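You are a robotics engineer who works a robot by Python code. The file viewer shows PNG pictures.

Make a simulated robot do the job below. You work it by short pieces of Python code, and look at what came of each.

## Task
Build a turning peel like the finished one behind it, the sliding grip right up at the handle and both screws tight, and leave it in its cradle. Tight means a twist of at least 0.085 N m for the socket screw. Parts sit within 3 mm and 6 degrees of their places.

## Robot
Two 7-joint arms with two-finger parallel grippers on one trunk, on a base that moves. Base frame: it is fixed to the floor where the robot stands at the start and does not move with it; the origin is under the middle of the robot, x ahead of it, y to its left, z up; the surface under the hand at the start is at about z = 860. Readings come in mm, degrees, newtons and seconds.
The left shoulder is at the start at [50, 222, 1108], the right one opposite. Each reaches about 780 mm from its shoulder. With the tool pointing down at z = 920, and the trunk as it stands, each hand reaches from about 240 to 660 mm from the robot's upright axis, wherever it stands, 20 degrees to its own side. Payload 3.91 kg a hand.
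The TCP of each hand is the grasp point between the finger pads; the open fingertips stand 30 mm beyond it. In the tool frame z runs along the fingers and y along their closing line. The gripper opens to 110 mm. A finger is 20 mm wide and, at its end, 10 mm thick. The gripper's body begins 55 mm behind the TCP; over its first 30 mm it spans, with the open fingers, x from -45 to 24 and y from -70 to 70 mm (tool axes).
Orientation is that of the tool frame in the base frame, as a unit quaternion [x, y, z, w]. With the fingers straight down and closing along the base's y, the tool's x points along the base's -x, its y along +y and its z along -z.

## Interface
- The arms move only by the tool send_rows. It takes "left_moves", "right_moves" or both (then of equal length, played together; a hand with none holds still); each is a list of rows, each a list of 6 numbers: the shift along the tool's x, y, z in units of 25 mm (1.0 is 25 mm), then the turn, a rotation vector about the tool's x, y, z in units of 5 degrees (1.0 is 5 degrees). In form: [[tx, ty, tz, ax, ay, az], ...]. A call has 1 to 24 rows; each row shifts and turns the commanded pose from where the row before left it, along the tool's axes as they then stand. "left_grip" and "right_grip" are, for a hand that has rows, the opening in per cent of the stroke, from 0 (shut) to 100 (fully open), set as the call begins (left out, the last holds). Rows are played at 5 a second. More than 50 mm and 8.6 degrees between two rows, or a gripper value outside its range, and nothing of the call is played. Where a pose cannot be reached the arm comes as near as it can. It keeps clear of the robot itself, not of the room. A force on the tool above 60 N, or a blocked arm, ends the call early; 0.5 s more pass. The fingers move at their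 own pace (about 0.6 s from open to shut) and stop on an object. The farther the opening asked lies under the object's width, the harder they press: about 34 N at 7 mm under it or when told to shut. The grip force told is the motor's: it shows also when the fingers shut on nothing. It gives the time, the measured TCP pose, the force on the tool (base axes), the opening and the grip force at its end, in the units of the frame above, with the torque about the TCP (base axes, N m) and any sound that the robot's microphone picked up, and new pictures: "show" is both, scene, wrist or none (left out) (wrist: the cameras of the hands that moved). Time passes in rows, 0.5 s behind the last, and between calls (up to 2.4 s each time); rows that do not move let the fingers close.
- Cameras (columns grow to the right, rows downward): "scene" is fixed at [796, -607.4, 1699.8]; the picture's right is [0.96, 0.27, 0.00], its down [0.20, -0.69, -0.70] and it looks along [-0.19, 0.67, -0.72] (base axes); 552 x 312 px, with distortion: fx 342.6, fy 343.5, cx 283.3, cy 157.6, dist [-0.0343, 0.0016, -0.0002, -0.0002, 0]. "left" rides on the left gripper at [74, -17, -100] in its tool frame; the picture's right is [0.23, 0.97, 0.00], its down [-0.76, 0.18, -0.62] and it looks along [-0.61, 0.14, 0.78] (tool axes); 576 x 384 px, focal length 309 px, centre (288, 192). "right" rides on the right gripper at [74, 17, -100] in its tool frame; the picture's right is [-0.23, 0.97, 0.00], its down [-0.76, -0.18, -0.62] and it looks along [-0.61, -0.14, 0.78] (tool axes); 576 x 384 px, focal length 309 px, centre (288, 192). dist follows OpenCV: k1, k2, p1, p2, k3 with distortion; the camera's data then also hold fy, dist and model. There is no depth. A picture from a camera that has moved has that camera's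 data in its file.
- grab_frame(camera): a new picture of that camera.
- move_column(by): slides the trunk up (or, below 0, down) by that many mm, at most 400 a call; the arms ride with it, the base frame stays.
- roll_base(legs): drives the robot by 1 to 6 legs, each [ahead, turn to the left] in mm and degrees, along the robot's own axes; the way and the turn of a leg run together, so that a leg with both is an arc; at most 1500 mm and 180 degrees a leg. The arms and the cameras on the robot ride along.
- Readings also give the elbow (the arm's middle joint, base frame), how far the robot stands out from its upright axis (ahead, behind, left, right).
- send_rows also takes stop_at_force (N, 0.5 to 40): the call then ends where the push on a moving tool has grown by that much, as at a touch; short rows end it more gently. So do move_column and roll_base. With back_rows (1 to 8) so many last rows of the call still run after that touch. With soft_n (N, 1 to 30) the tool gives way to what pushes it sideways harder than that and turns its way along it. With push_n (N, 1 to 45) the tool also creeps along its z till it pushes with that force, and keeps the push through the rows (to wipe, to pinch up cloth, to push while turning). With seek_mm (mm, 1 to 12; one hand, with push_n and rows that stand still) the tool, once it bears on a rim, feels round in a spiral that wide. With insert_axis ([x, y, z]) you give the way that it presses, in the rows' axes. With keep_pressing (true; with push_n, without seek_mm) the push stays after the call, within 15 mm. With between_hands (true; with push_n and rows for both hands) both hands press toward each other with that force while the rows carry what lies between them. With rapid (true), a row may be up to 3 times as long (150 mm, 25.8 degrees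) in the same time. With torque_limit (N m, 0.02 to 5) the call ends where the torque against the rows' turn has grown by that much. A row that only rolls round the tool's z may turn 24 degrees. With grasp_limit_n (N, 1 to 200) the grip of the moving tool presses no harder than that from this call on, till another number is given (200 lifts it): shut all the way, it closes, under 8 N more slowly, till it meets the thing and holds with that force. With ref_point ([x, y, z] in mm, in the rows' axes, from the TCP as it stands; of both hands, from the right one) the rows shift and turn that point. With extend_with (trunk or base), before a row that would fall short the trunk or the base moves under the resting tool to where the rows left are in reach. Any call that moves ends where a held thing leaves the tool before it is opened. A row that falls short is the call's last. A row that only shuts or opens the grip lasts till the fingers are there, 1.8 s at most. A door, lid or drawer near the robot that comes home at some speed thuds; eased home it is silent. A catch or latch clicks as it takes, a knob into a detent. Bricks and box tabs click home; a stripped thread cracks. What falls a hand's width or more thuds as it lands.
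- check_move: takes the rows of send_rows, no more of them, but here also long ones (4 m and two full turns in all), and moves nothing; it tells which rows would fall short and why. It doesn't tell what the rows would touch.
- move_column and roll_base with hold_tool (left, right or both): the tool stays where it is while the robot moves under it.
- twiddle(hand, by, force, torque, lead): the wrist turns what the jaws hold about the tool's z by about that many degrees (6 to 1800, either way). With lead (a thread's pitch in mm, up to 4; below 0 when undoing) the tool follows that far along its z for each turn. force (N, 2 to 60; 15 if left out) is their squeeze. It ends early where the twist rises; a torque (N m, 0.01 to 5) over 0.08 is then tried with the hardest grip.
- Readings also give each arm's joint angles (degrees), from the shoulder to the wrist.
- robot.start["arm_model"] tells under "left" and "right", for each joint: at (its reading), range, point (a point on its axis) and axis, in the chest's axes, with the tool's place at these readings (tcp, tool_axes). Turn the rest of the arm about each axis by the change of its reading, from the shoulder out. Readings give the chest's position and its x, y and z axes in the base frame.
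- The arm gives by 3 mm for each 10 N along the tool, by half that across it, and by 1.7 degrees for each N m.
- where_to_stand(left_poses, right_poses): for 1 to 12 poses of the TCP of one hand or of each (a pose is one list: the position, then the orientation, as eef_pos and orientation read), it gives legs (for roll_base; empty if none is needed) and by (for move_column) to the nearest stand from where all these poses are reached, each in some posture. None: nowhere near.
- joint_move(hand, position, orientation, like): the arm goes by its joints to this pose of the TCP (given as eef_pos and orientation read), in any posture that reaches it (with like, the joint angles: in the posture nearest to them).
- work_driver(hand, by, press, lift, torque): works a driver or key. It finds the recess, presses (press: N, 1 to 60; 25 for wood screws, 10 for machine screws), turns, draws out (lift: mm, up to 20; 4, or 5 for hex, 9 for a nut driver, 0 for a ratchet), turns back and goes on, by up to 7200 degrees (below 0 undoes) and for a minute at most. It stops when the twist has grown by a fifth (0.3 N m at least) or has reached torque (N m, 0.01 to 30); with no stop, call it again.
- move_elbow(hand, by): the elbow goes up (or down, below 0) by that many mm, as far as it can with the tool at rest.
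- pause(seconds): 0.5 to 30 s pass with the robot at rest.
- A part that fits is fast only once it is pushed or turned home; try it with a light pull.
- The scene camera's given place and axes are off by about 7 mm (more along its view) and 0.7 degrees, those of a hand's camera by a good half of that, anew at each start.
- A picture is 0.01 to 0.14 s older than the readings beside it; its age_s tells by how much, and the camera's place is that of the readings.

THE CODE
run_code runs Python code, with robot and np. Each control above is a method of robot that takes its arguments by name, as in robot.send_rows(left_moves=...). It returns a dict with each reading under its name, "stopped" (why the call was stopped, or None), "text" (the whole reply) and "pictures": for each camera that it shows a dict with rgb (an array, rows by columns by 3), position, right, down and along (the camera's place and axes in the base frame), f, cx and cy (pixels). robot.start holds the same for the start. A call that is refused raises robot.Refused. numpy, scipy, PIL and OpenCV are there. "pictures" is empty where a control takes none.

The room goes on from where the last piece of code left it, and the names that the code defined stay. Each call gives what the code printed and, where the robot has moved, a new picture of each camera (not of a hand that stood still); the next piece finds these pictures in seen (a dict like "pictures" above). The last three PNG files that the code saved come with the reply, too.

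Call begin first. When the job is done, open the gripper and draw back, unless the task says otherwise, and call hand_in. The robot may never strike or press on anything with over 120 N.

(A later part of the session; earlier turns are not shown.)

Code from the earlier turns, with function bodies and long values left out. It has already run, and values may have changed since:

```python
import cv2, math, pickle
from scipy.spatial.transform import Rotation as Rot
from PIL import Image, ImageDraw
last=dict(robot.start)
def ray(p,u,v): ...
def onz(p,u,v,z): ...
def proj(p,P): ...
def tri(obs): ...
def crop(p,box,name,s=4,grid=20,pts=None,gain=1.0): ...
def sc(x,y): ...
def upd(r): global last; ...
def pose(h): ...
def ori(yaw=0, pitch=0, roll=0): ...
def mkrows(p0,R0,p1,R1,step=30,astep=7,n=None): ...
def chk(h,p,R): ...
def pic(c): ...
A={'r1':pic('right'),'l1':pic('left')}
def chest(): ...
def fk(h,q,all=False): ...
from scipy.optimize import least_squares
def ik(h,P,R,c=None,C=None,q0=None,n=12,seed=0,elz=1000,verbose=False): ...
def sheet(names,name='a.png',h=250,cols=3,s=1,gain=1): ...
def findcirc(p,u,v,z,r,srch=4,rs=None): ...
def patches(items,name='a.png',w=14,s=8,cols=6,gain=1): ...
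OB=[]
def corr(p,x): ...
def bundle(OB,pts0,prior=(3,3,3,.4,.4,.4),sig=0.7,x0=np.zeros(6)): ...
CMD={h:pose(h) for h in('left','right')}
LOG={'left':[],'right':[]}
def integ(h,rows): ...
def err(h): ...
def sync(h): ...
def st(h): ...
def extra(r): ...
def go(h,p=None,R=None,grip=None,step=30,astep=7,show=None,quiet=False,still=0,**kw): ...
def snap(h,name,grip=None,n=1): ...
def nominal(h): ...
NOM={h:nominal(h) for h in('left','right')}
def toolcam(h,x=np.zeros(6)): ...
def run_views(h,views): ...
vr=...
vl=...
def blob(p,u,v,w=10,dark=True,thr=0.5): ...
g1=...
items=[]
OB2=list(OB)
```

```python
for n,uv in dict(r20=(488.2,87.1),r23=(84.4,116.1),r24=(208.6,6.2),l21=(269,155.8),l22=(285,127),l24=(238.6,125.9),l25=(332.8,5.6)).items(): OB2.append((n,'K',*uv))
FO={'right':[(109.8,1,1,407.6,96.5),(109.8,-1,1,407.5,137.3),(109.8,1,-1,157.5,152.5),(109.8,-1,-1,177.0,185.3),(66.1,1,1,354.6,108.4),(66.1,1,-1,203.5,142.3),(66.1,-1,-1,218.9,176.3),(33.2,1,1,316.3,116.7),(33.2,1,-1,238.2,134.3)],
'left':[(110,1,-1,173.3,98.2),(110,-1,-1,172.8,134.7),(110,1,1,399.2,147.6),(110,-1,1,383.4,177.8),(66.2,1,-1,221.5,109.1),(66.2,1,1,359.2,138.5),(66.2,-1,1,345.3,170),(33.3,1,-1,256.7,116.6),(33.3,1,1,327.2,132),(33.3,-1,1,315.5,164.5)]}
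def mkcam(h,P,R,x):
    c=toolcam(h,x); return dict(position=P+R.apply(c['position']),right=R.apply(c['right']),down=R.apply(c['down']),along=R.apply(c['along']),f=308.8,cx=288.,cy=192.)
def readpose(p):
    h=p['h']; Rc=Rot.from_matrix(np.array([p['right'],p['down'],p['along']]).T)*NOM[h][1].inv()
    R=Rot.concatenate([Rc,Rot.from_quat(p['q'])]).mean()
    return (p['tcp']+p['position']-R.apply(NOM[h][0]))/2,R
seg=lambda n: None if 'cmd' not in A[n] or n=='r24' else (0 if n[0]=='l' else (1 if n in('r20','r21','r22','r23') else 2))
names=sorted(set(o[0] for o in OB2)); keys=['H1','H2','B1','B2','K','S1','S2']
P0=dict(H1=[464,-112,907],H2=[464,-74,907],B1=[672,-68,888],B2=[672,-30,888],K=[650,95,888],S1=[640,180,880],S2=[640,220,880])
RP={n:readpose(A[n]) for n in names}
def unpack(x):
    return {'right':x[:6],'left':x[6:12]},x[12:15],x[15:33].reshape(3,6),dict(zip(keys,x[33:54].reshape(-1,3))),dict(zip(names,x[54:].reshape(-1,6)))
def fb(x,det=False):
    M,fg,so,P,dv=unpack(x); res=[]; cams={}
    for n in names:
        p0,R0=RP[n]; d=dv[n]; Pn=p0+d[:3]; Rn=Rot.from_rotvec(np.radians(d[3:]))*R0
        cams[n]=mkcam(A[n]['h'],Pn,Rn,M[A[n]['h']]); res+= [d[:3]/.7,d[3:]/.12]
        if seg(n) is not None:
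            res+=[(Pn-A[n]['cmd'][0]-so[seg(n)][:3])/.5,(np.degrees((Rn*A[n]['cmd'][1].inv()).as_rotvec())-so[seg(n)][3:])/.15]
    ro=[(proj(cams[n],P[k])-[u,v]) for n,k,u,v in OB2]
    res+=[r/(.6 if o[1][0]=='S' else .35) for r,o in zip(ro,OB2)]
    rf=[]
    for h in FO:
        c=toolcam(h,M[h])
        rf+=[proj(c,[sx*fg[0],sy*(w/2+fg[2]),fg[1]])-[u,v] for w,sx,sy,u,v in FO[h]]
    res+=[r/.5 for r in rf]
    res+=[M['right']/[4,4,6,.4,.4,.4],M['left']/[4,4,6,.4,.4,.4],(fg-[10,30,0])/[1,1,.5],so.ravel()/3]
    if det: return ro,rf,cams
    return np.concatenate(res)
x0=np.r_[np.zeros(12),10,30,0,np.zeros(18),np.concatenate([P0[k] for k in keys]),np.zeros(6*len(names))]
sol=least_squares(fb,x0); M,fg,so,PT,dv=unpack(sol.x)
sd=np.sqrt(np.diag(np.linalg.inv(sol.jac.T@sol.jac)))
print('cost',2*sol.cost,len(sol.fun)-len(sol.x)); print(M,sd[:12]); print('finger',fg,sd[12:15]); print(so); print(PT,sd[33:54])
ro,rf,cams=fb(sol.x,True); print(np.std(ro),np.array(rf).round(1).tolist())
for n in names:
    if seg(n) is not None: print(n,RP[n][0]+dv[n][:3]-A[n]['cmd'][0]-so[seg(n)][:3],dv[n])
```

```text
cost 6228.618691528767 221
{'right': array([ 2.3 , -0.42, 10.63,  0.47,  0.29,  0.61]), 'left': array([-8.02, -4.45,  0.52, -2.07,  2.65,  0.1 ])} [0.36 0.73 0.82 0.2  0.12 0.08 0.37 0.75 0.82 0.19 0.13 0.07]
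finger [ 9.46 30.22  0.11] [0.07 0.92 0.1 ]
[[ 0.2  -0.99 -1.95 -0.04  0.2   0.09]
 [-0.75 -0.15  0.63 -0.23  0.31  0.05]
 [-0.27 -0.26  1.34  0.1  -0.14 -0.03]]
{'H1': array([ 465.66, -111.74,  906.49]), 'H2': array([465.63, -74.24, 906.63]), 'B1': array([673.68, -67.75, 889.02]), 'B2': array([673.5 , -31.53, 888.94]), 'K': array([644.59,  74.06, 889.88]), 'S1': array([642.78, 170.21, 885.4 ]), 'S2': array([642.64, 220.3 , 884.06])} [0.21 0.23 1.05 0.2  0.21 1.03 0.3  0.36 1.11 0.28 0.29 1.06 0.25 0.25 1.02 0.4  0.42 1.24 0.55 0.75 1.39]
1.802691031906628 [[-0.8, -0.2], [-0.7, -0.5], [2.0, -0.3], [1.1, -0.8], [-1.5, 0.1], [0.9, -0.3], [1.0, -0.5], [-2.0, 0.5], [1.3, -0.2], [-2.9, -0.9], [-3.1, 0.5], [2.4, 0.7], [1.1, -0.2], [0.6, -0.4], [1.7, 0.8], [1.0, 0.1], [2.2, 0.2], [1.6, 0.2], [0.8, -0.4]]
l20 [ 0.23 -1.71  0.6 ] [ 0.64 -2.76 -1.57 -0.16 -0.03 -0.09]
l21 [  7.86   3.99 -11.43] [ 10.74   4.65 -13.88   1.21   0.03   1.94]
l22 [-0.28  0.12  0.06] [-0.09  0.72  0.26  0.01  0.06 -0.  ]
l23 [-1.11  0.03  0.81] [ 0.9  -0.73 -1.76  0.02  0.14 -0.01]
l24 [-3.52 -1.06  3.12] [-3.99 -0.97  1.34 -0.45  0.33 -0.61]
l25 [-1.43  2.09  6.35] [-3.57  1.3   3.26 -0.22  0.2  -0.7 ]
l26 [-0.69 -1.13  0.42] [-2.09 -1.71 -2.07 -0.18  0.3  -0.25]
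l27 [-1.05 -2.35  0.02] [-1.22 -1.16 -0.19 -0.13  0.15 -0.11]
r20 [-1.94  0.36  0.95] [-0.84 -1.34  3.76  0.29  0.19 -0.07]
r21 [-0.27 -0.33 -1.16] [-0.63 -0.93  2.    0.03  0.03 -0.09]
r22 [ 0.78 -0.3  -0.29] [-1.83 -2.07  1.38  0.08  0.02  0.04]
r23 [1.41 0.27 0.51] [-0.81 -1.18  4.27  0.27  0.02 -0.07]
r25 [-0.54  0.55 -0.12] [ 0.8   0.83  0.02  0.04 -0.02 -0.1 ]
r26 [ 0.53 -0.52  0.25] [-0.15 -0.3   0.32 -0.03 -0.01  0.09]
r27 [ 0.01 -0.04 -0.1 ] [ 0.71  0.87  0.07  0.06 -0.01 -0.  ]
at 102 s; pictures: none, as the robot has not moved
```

```python
OB2=[(n,'B1' if (n,k)==('l21','B2') else k,u,v) for n,k,u,v in OB2]
sol=least_squares(fb,x0); M,fg,so,PT,dv=unpack(sol.x)
sd=np.sqrt(np.diag(np.linalg.inv(sol.jac.T@sol.jac)))
print('cost',2*sol.cost,len(sol.fun)-len(sol.x)); print(M,sd[:12]); print('finger',fg,sd[12:15]); print(so); print(PT,sd[33:54])
ro,rf,cams=fb(sol.x,True); print(np.std(ro),np.array(rf).round(1).tolist())
for n in names:
    if seg(n) is not None: print(n,RP[n][0]+dv[n][:3]-A[n]['cmd'][0]-so[seg(n)][:3],dv[n])
```

```text
cost 192.66983026836172 221
{'right': array([ 2.35, -0.68,  9.9 ,  0.35,  0.29,  0.56]), 'left': array([-1.28,  1.58, -5.17, -0.23,  0.39, -0.18])} [0.36 0.73 0.82 0.2  0.12 0.08 0.39 0.77 0.83 0.19 0.13 0.08]
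finger [ 9.66 30.03  0.82] [0.07 0.92 0.11]
[[ 0.18 -1.14 -0.02 -0.08  0.04  0.08]
 [ 0.12  1.3  -2.43 -0.38  0.25  0.1 ]
 [-0.65 -0.61  1.3   0.08 -0.12 -0.04]]
{'H1': array([ 465.17, -112.48,  905.98]), 'H2': array([465.16, -74.54, 906.04]), 'B1': array([674.5 , -66.59, 887.27]), 'B2': array([674.54, -28.98, 887.38]), 'K': array([645.52,  73.33, 886.95]), 'S1': array([645.32, 172.48, 879.56]), 'S2': array([645.62, 223.04, 879.04])} [0.21 0.24 1.06 0.2  0.21 1.03 0.3  0.36 1.11 0.28 0.29 1.08 0.25 0.25 1.04 0.42 0.43 1.32 0.6  0.78 1.51]
0.1835051320035714 [[0.5, -0.2], [0.5, 0.1], [0.8, -0.2], [0.2, -0.2], [-0.1, -0.1], [-0.5, 0.0], [-0.1, 0.2], [-0.5, 0.3], [-0.3, 0.2], [-0.2, -0.0], [0.0, 0.5], [-0.1, 0.2], [-0.4, -0.1], [0.1, -0.3], [-0.6, 0.4], [-0.2, 0.0], [-0.1, -0.1], [-0.1, -0.0], [0.2, -0.4]]
l20 [0.05 0.45 0.21] [ 0.44 -0.75 -0.02  0.02 -0.09 -0.  ]
l21 [-1.58 -1.15  0.07] [ 1.29 -0.64 -0.45 -0.1  -0.04 -0.08]
l22 [-0.46 -0.26 -0.9 ] [-0.29  0.2   1.23 -0.04  0.02  0.01]
l23 [-0.99  0.45  0.3 ] [ 1.01 -0.46 -0.35  0.04  0.07 -0.  ]
l24 [0.19 0.15 0.03] [-0.3   0.1   0.18  0.03  0.01  0.05]
l25 [2.28 0.56 0.83] [ 0.12 -0.37 -0.34 -0.09 -0.11 -0.02]
l26 [1.27 0.23 0.5 ] [-0.15 -0.5  -0.06 -0.05 -0.    0.15]
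l27 [-0.75 -0.47 -1.05] [-0.94  0.58  0.67  0.    0.08 -0.06]
r20 [-0.8   0.01  0.  ] [ 1.17 -0.23 -0.25  0.03  0.1  -0.03]
r21 [-0.26 -0.04 -0.17] [ 0.25  0.82 -0.07  0.   -0.02 -0.08]
r22 [ 0.68 -0.08  0.58] [-1.05 -0.4  -0.81  0.04 -0.01  0.06]
r23 [ 0.38  0.15 -0.49] [-0.97  0.15  0.21 -0.   -0.03  0.05]
r25 [-0.27  0.45 -0.12] [ 0.68  0.39 -0.02  0.01 -0.02 -0.1 ]
r26 [ 0.49 -0.32  0.3 ] [-0.57 -0.45  0.32 -0.03  0.    0.08]
r27 [-0.23 -0.15 -0.14] [ 0.09  0.42 -0.01  0.04  0.02 -0.01]
at 102 s; pictures: none, as the robot has not moved
```

```python
for n in names: A[n]['cam']=cams[n]; cams[n]['rgb']=A[n]['rgb']
def cam(n):
    p=A[n]
    if 'cam' not in p:
        if 'tcp' in p:
            P,R=readpose(p); c=mkcam(p['h'],P,R,M[p['h']])
        else:
            h='left' if n[0]=='l' else 'right'; c=corr(p,M[h])
        c['rgb']=p['rgb']; p['cam']=c
    return p['cam']
def ortho(c,z,xr,yr,s=8,gain=1,grid=10):
    # picture: right = +y, down = +x
    ys=np.arange(yr[0],yr[1],1/s); xs=np.arange(xr[0],xr[1],1/s)
    Y,X=np.meshgrid(ys,xs); q=np.stack([X,Y,np.full_like(X,z)],-1)-c['position']
    d=q@c['along']; u=c['cx']+c['f']*(q@c['right'])/d; v=c['cy']+c['f']*(q@c['down'])/d
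    a=cv2.remap(c['rgb'],u.astype('f4'),v.astype('f4'),cv2.INTER_CUBIC)
    if gain!=1: a=(255*(a/255.)**(1/gain)).astype(np.uint8)
    im=Image.fromarray(a); dr=ImageDraw.Draw(im)
    gx=range(int(math.ceil(xr[0]/grid))*grid,int(xr[1]),grid); gy=range(int(math.ceil(yr[0]/grid))*grid,int(yr[1]),grid)
    for x in gx:
        dr.text((2,(x-xr[0])*s-5),str(x),fill=(0,255,0))
        for y in gy:
            U,V=(y-yr[0])*s,(x-xr[0])*s; dr.ellipse([U-1,V-1,U+1,V+1],fill=(0,255,0))
    for y in gy: dr.text(((y-yr[0])*s-8,0),str(y),fill=(0,255,0))
    return np.array(im)
def save(a,name='a.png'): Image.fromarray(a).save(name)
save(np.vstack([np.hstack([ortho(cam(n),906,(430,500),(-145,-25),s=7,gain=1.3) for n in ns]) for ns in(('r25','r26'),('r27','r6'))]))
save(np.vstack([ortho(cam(n),887.3,(625,725),(-100,130),s=7,gain=1.3) for n in ('r23','r20')]),'b.png')
crop(A['r25'],(180,80,400,200),'c.png',s=7,gain=1.5,grid=10)
```

```text
at 102 s; pictures: a.png, b.png, c.png
```

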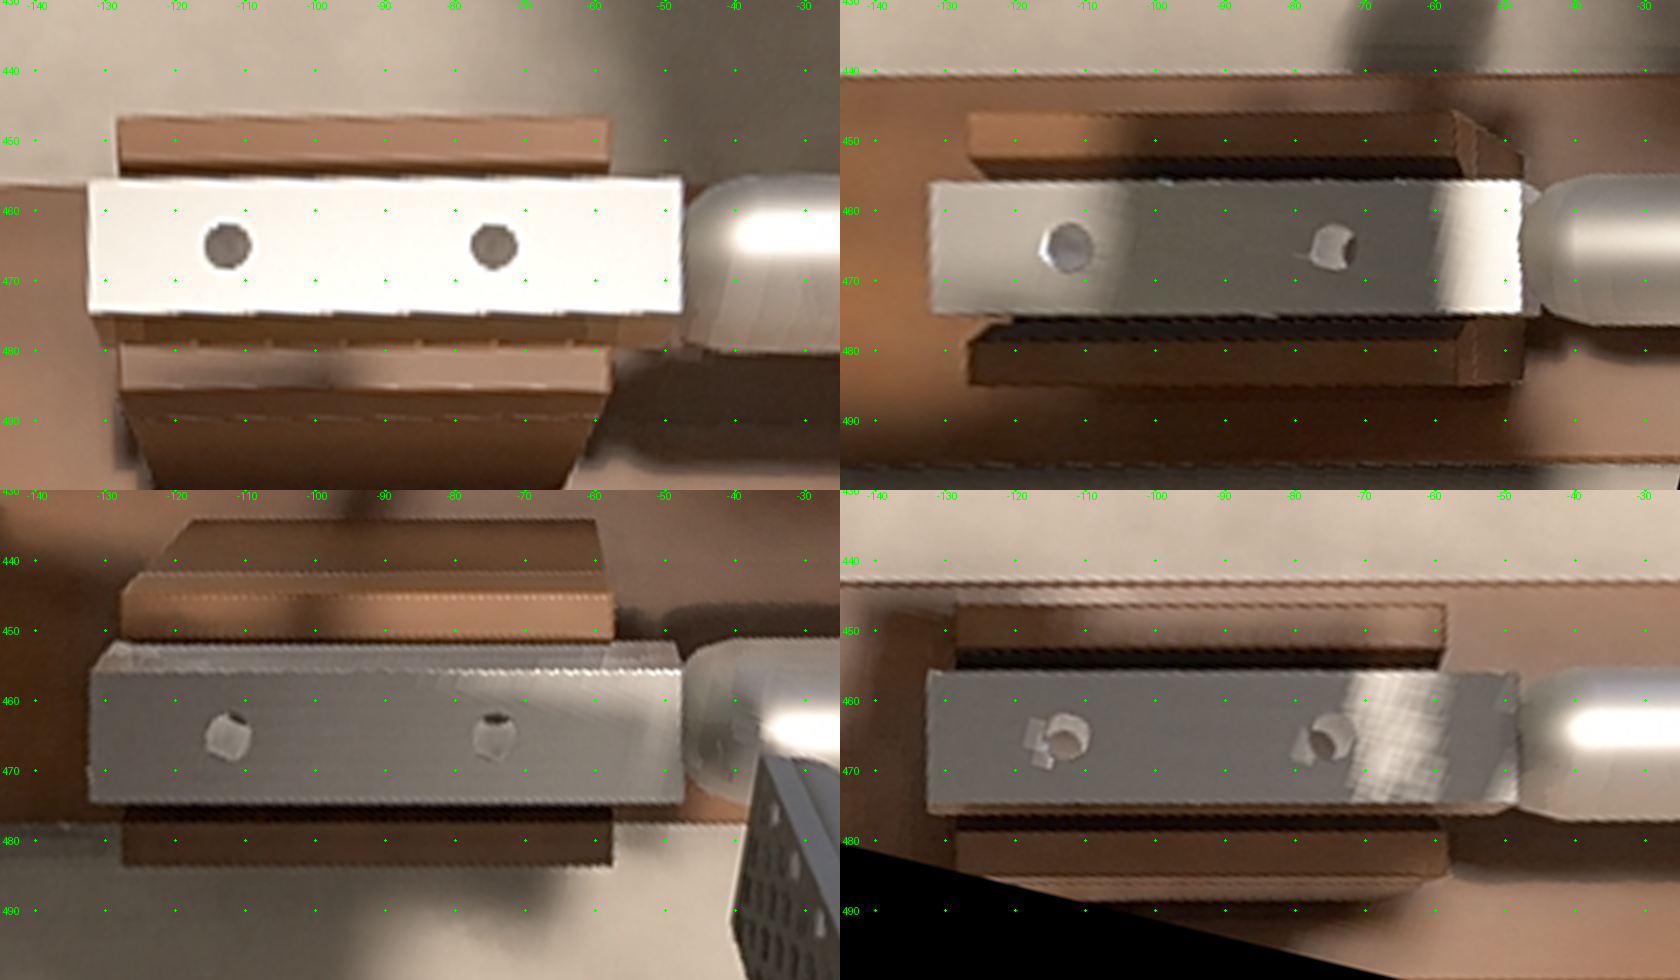

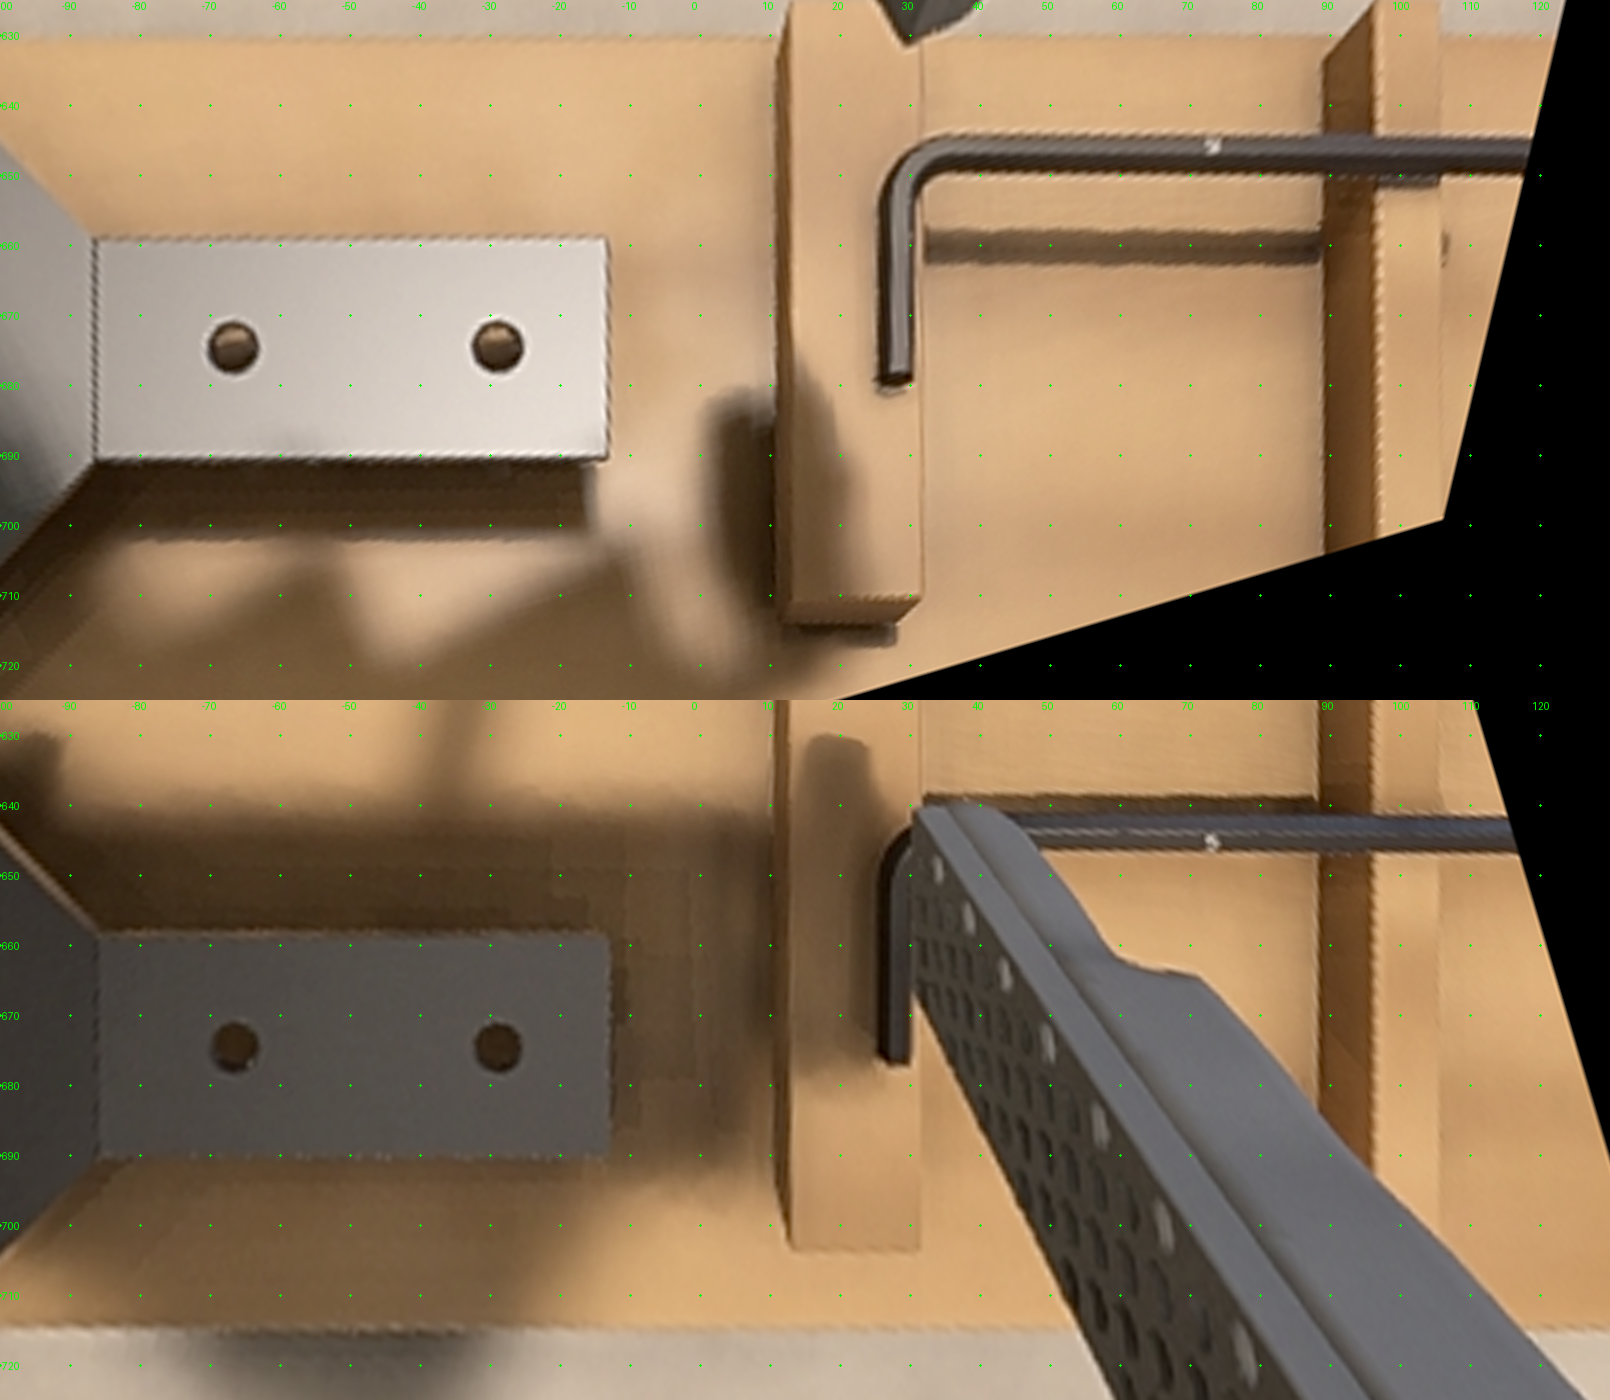

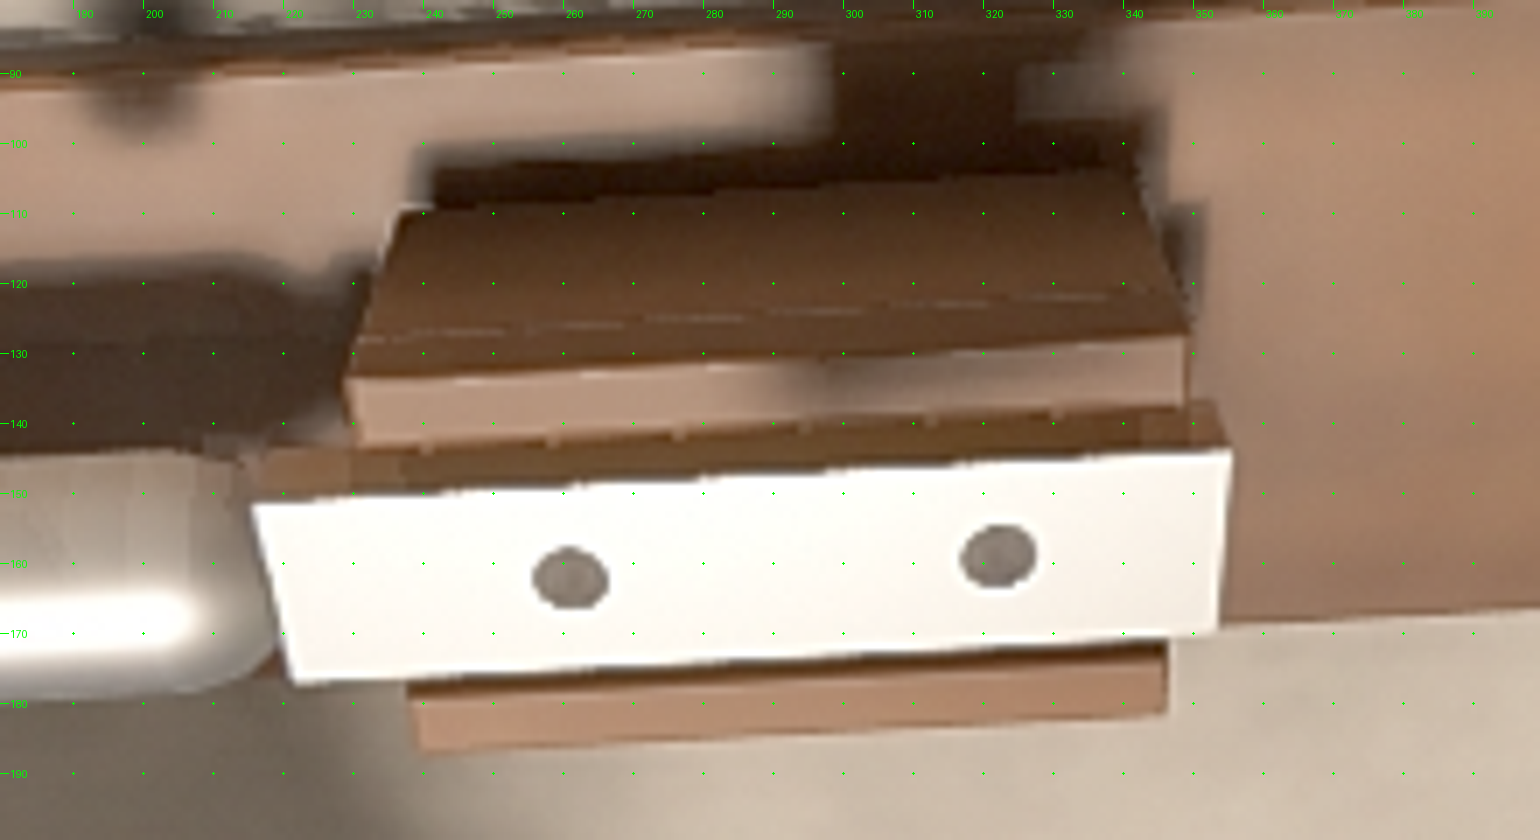

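```python
vl=[('l30',[560,300,1010],ori(0,20)),('l31',[640,312,1030],ori(0)),('l32',[640,290,1030],ori(80)),('l33',[600,330,1030],ori(-40)),('l34',[440,410,985],ori(0)),('l35',[465,390,985],ori(90))]
run_views('left',vl)
sheet([v[0] for v in vl],cols=2,s=1.5,gain=1.3)
```

```text
left mean err [ 0.26 -0.78 -0.29 -0.06  0.06  0.06] sd [1.45 0.82 1.28 0.13 0.18 0.19] 17
at 118 s; pictures: scene, left, a.png
```

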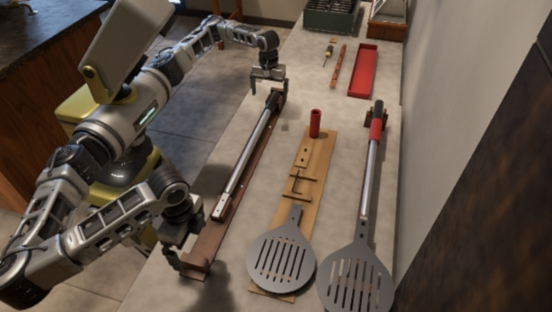

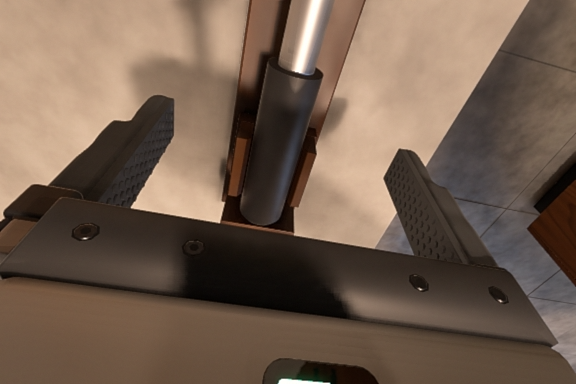

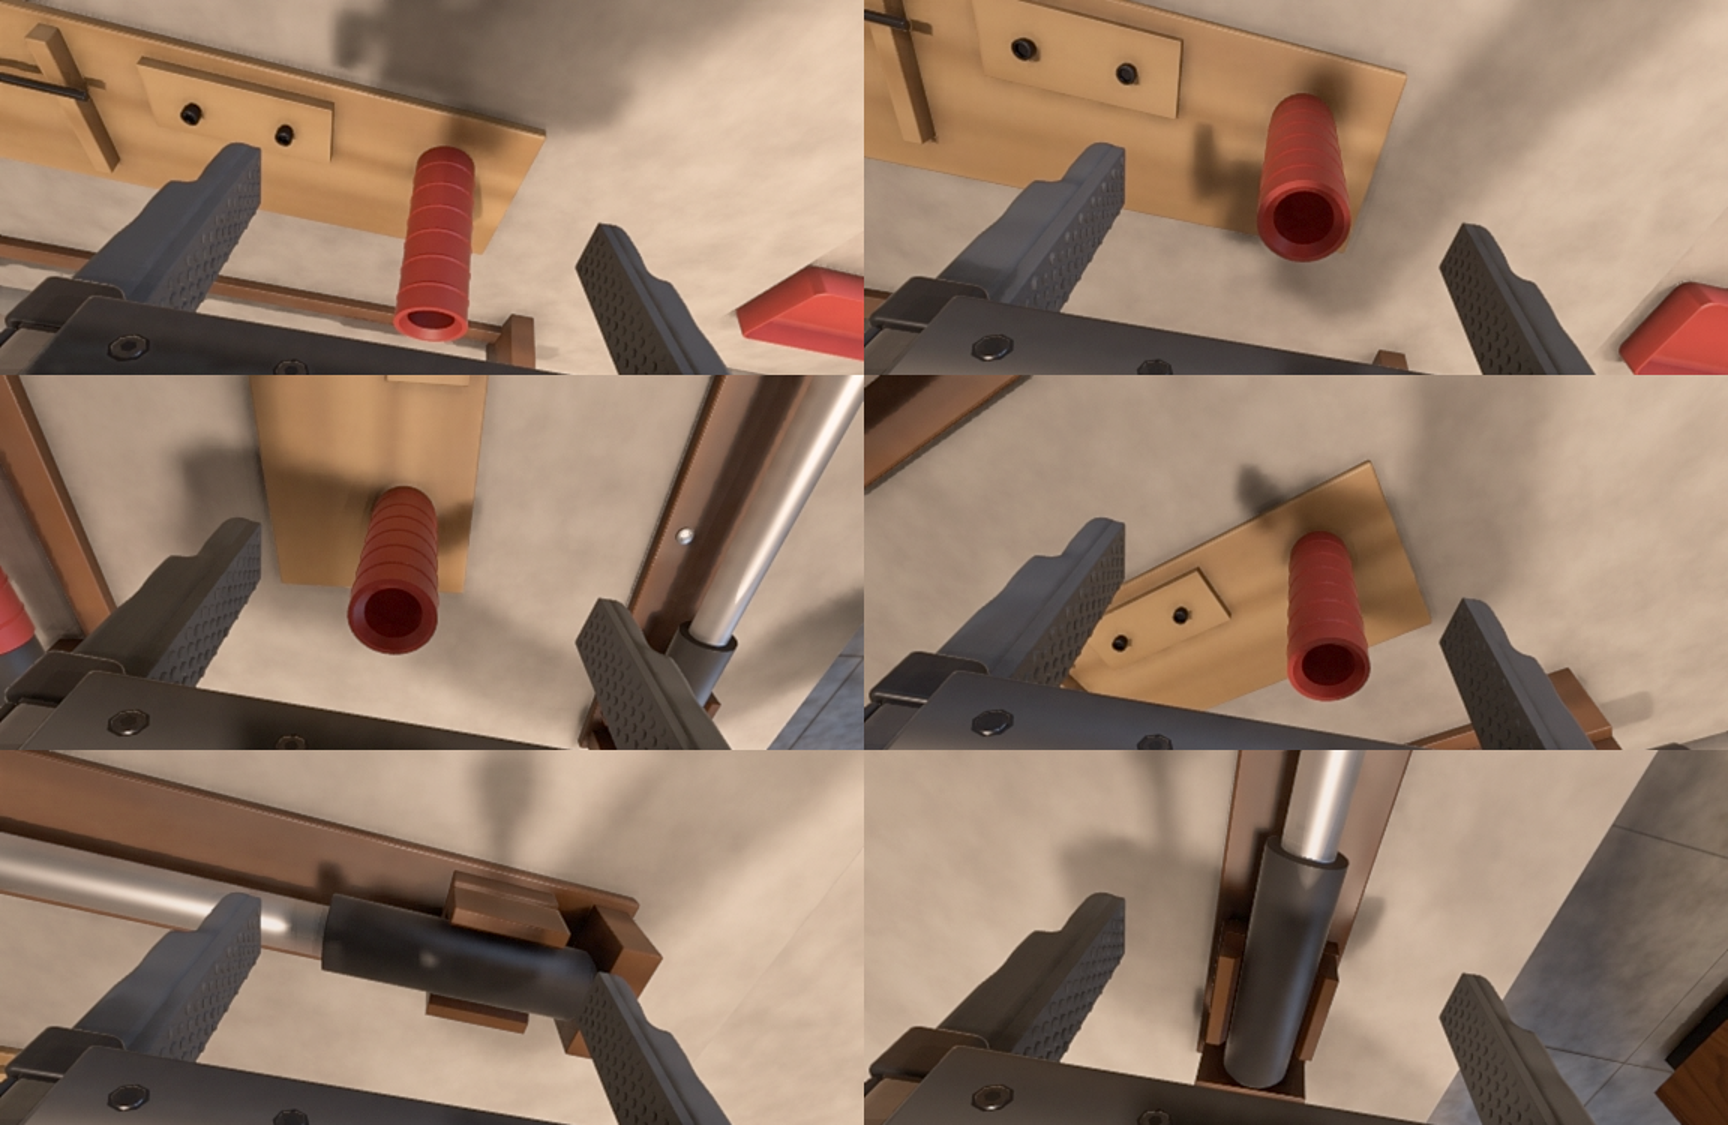

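```python
def sh(i,x,y,s=1.5,cols=2,h=250): return (x/s-576*(i%cols)-.17, y/s-h*(i//cols)-.17)
top,e=tri([(cam('l30'),*sh(0,431,322)),(cam('l31'),*sh(1,1304,220)),(cam('l32'),*sh(2,393,616)),(cam('l33'),*sh(3,1328,669))]);print(top,e)
save(np.hstack([ortho(cam(n),top[2],(620,680),(285,345),s=7,gain=1.5) for n in ('l30','l31','l32','l33')]))
save(np.vstack([ortho(cam(n),902,(420,510),(300,520),s=6,gain=1.6) for n in ('l34','l35')]),'b.png')
print('board corner',tri([(cam('l30'),*sh(0,546,133)),(cam('l31'),*sh(1,1406,73)),(cam('l32'),*sh(2,464,593)),(cam('l33'),*sh(3,1368,462))]))
print('block corner',tri([(cam('l30'),*sh(0,331,162)),(cam('l31'),*sh(1,1177,118)),(cam('l33'),*sh(3,1230,617))]))
crop(A['l30'],(100,60,330,240),'c.png',s=6,gain=1.6,grid=10)
```

```text
[655.08 317.98 975.4 ] [[0.2, -0.3], [0.2, 1.4], [0.9, -0.6], [-0.1, 0.1]]
board corner (array([614.54, 366.8 , 866.43]), [[-0.0, 1.4], [0.9, 0.2], [0.2, -1.5], [0.0, -0.9]])
block corner (array([664.43, 248.7 , 873.67]), [[0.2, -0.1], [-0.2, -0.1], [0.0, 0.2]])
at 118 s; pictures: a.png, b.png, c.png
```

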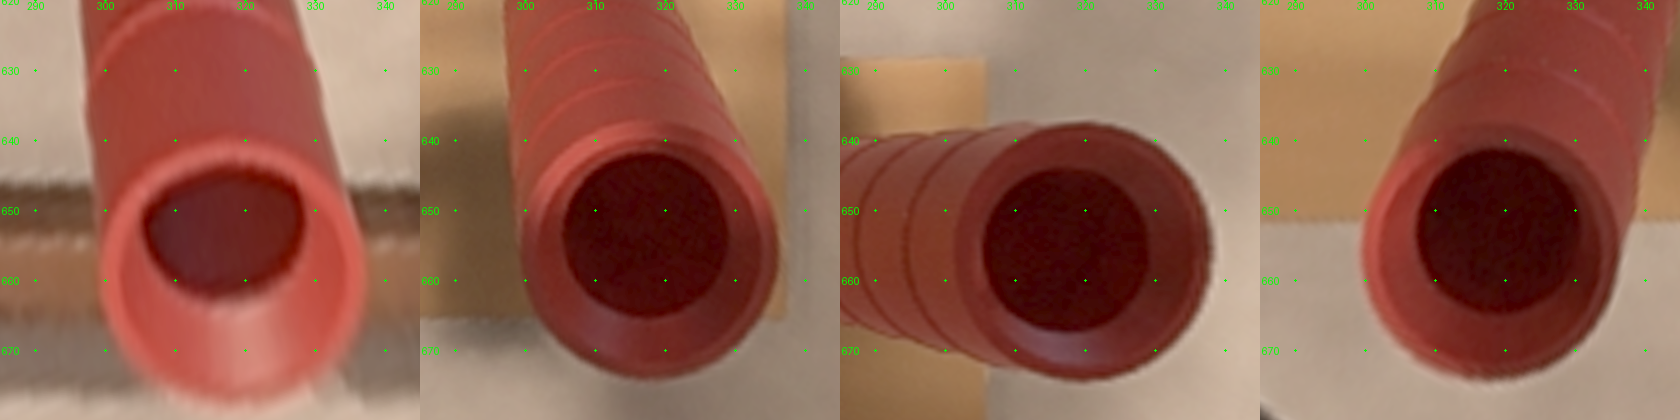

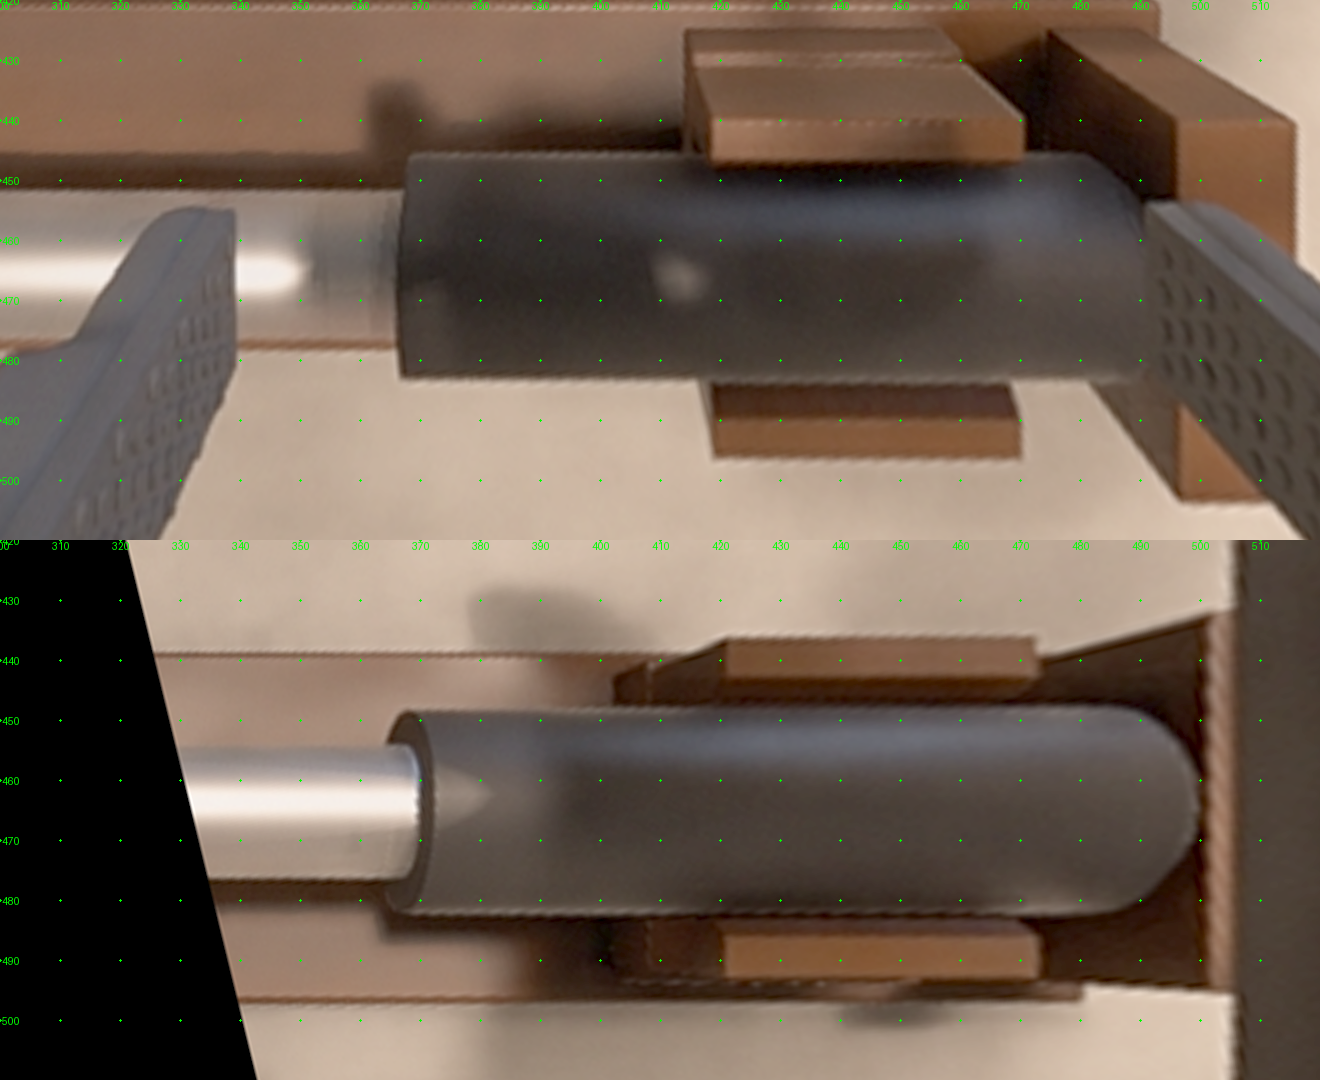

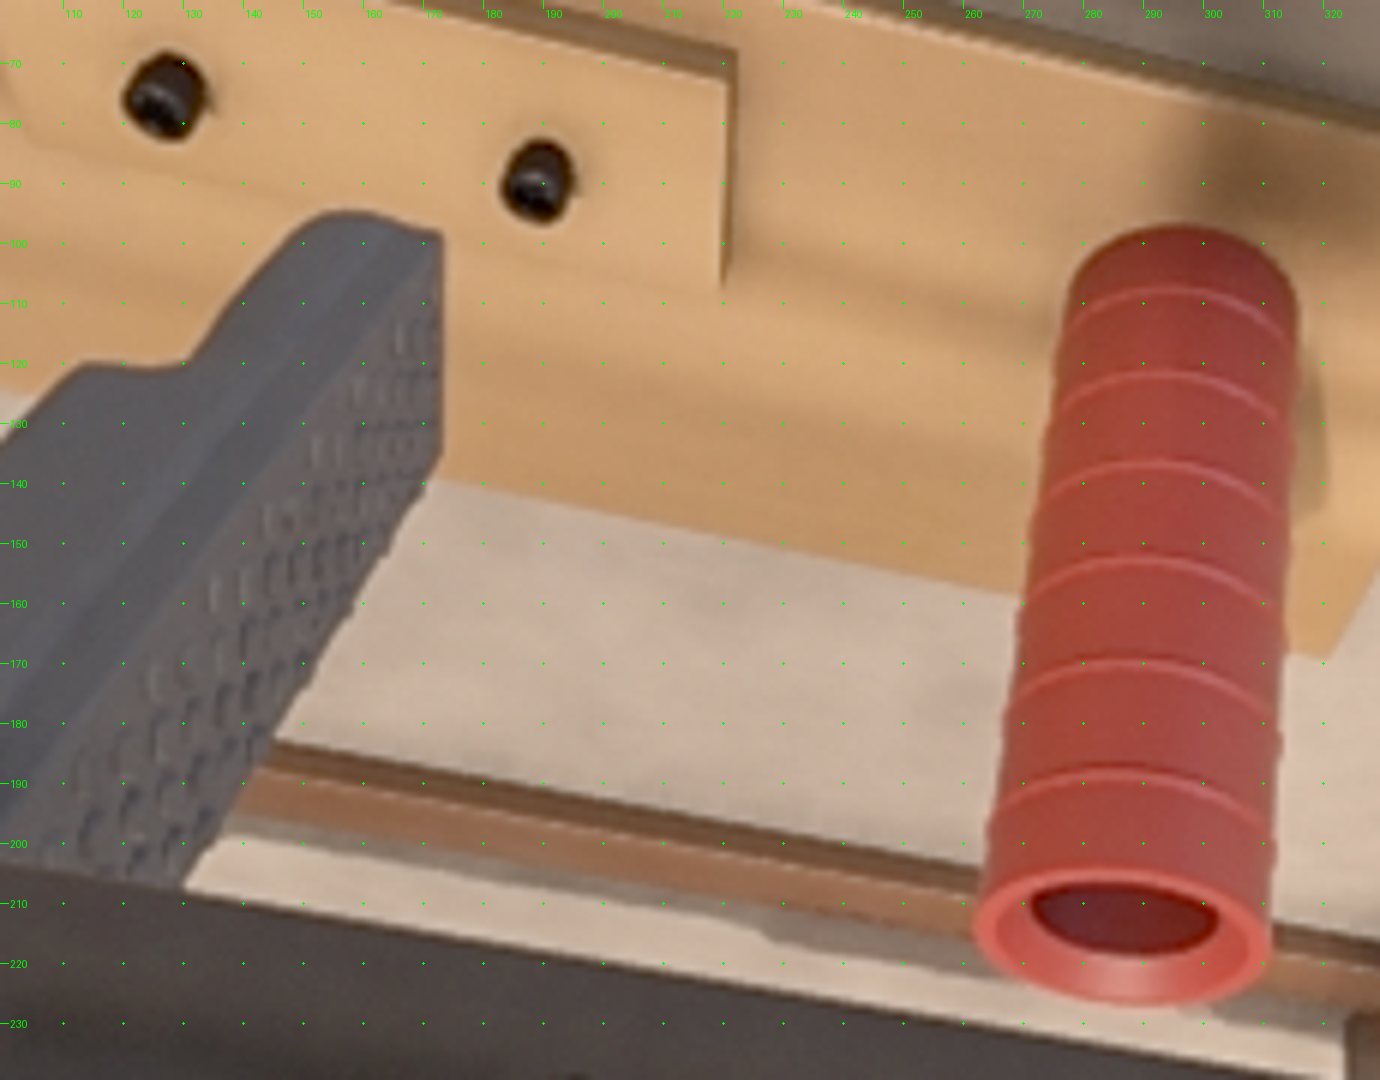

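```python
go('left',[560,400,1060],ori(0,10),quiet=True)
go('left',[700,400,1080],ori(0,25)); snap('left','l36')
crop(A['l36'],(100,60,420,240),'a.png',s=5,gain=1.4,grid=0)
go('left',[655,318,1060],ori(0,0))
qL=np.array(last['left_joint angles']);qR=np.array(last['right_joint angles']);print(qL,qR)
for ang in(0,30,45,60,90):
    G=Rot.from_euler('x',-ang,degrees=True)
    Pr=np.array([490,20,1020.]); Rr=G*ori(-90,-90); Rl=G*ori(0); Pl=Pr+G.apply([0,0,65])
    print(ang,Rr.apply([0,0,1]),Rl.apply([0,0,1]))
    print('  R',ik('right',Pr,Rr,q0=np.array([100,20,-90,100,-80,90,-40.]))[0][:4]); print('  L',ik('left',Pl,Rl,q0=qL)[0][:4])
```

```text
t=122.5 left p=[ 699.2  397.6 1080.8] cmd=[ 700.  400. 1080.] e=[-0.8 -2.4  0.8] a=[ 0.   0.4 -0.2] F=[-0.4, -0.3, 0.3] T=[0.02, 0.0, 0.02] w=109.3 gf=0.0 stop=None
t=124.0 left p=[ 656.5  316.  1059.8] cmd=[ 655.  318. 1060.] e=[ 1.5 -2.  -0.2] a=[0.2 0.3 0.1] F=[0.3, 0.2, 0.2] T=[0.03, -0.01, -0.04] w=109.3 gf=0.2 stop=None
[ 107.9   42.3  -94.3   65.2   98.8 -103.    23.4] [ 105.8   68.3  -88.1  119.8  -76.4  101.3 -126.9]
0 [-0.  1. -0.] [ 0.  0. -1.]
  R (np.float64(0.0), np.float64(25.9), array([ 57.,  47., -70., 118., -34.,  24., -77.]), array([ 357., -426., 1000.]))
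  L (np.float64(0.0), np.float64(23.5), array([120.,  19., -94.,  99., 119., -92.,  79.]), array([ 420.,  300., 1258.]))
30 [-0.    0.87 -0.5 ] [ 0.   -0.5  -0.87]
  R (np.float64(0.0), np.float64(24.0), array([ 72.,  42., -68., 120., -79.,  47., -21.]), array([ 394., -408., 1046.]))
  L (np.float64(0.0), np.float64(29.9), array([ 92.,  40., -67., 114., 109., -82.,  77.]), array([ 409.,  402., 1130.]))
45 [-0.    0.71 -0.71] [ 0.   -0.71 -0.71]
  R (np.float64(0.0), np.float64(26.6), array([ 86.,  38., -77., 117., -79.,  57., -12.]), array([ 418., -388., 1098.]))
  L (np.float64(0.0), np.float64(25.0), array([ 72.,  46., -50., 119., 107., -77.,  71.]), array([ 382.,  427., 1058.]))
60 [-0.    0.5  -0.87] [ 0.   -0.87 -0.5 ]
  R (np.float64(0.0), np.float64(31.2), array([ 98.,  31., -85., 113., -76.,  66.,  -8.]), array([ 435., -356., 1152.]))
  L (np.float64(0.0), np.float64(22.6), array([ 53.,  50., -38., 121., 110., -67.,  60.]), array([ 341.,  444., 1006.]))
90 [-0.  0. -1.] [ 0. -1. -0.]
  R (np.float64(0.0), np.float64(32.4), array([ 116.,   12., -100.,   99.,  -65.,   83.,   -7.]), array([ 439., -263., 1239.]))
  L (np.float64(0.0), np.float64(12.1), array([ 40.,  61., -50., 118., 152., -43.,   8.]), array([283., 475., 999.]))
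at 124 s; pictures: scene, left, a.png
```

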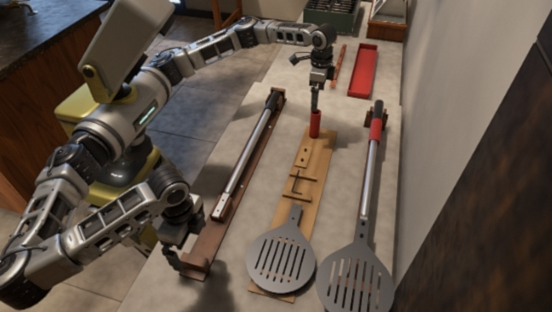

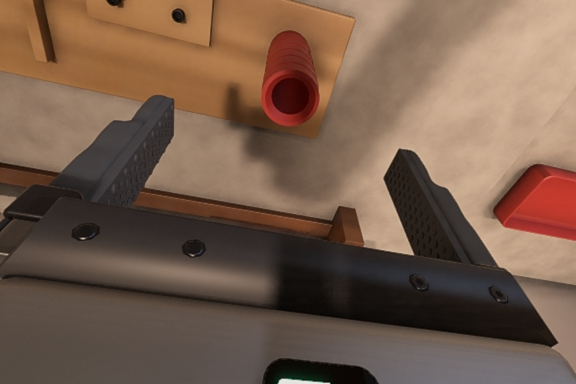

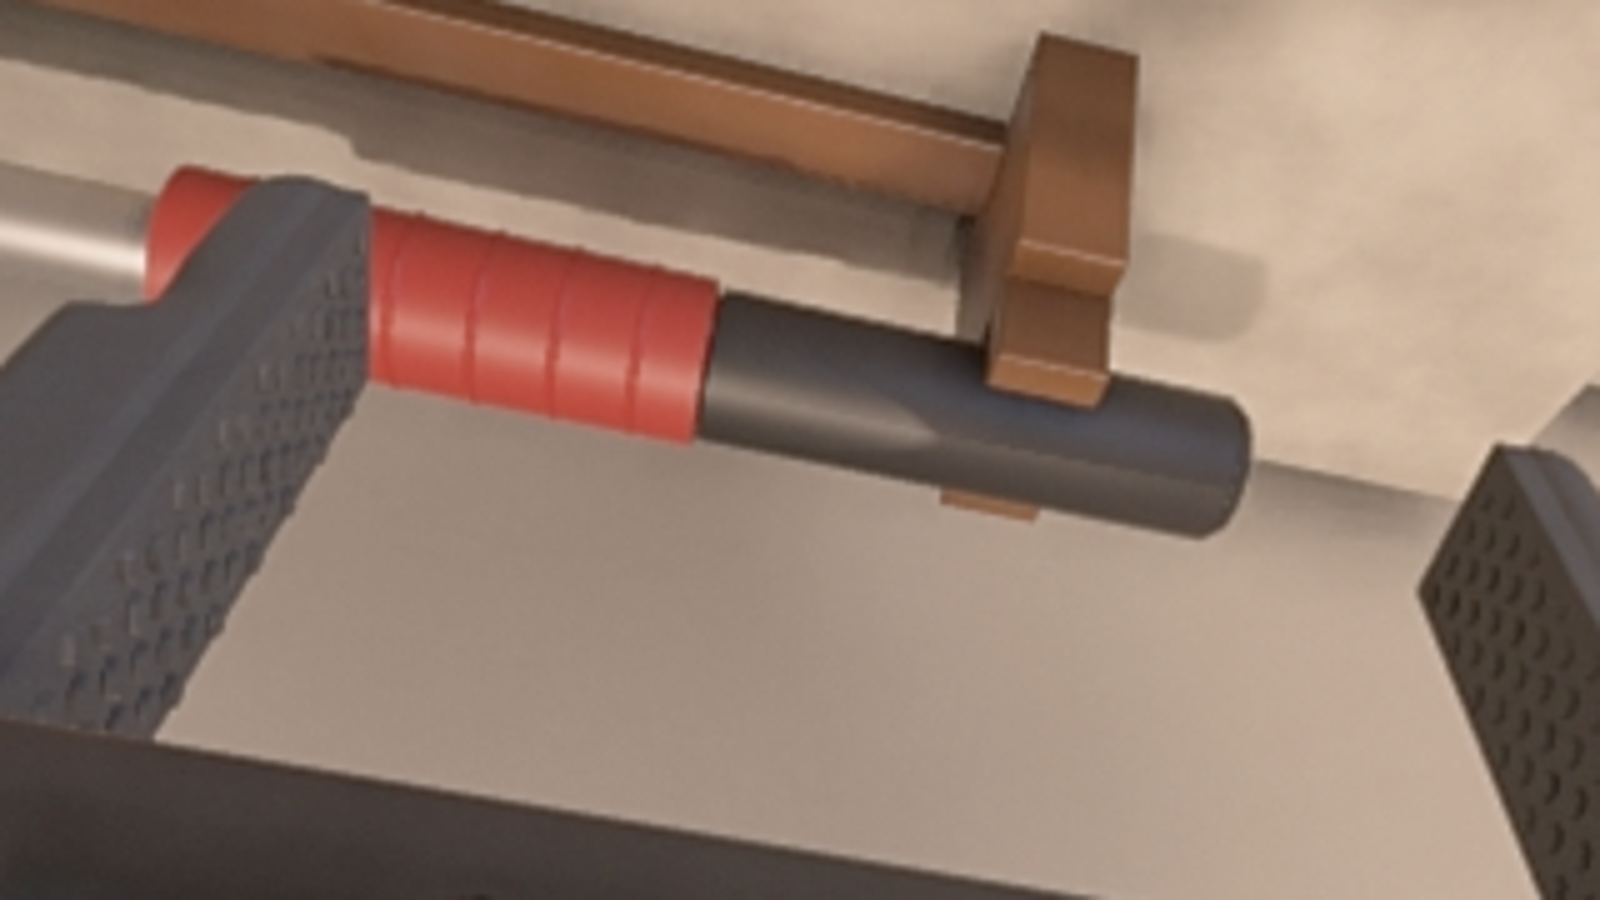

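```python
def recenter(h,n=20):
    m=np.mean(LOG[h][-n:],0); p,R=CMD[h]
    CMD[h]=(p+m[:3],Rot.from_rotvec(np.radians(m[3:]))*R); LOG[h]=[l-m for l in LOG[h]]; print('recenter',h,m)
recenter('left')
pc=lambda mm: mm/1.1
go('left',[654.8,318.2,1015],ori(0),grip=pc(60))
go('left',[654.8,318.2,978],ori(0),step=10,stop_at_force=5)
snap('left','l37')
c=cam('l37'); th=np.linspace(0,2*np.pi,24)
crop(A['l37'],(180,60,400,260),'a.png',s=5,gain=1.4,pts=[proj(c,[654.8+18*np.cos(t),318.2+18*np.sin(t),976.4]) for t in th])
```

```text
recenter left [ 0.27 -0.97 -0.26 -0.02  0.09  0.04]
t=124.7 left p=[ 654.3  319.4 1014.9] cmd=[ 654.8  318.2 1015. ] e=[-0.5  1.2 -0.1] a=[0.2 0.5 0.1] F=[-0.3, -0.1, -0.1] T=[0.01, 0.01, 0.02] w=59.6 gf=0.2 stop=None
t=126.6 left p=[654.  317.5 978.3] cmd=[654.8 318.2 978. ] e=[-0.8 -0.7  0.3] a=[0.2 0.2 0.1] F=[-0.2, 0.1, 0.0] T=[0.04, 0.0, -0.01] w=59.6 gf=0.1 stop=None
at 127 s; pictures: scene, left, a.png
```

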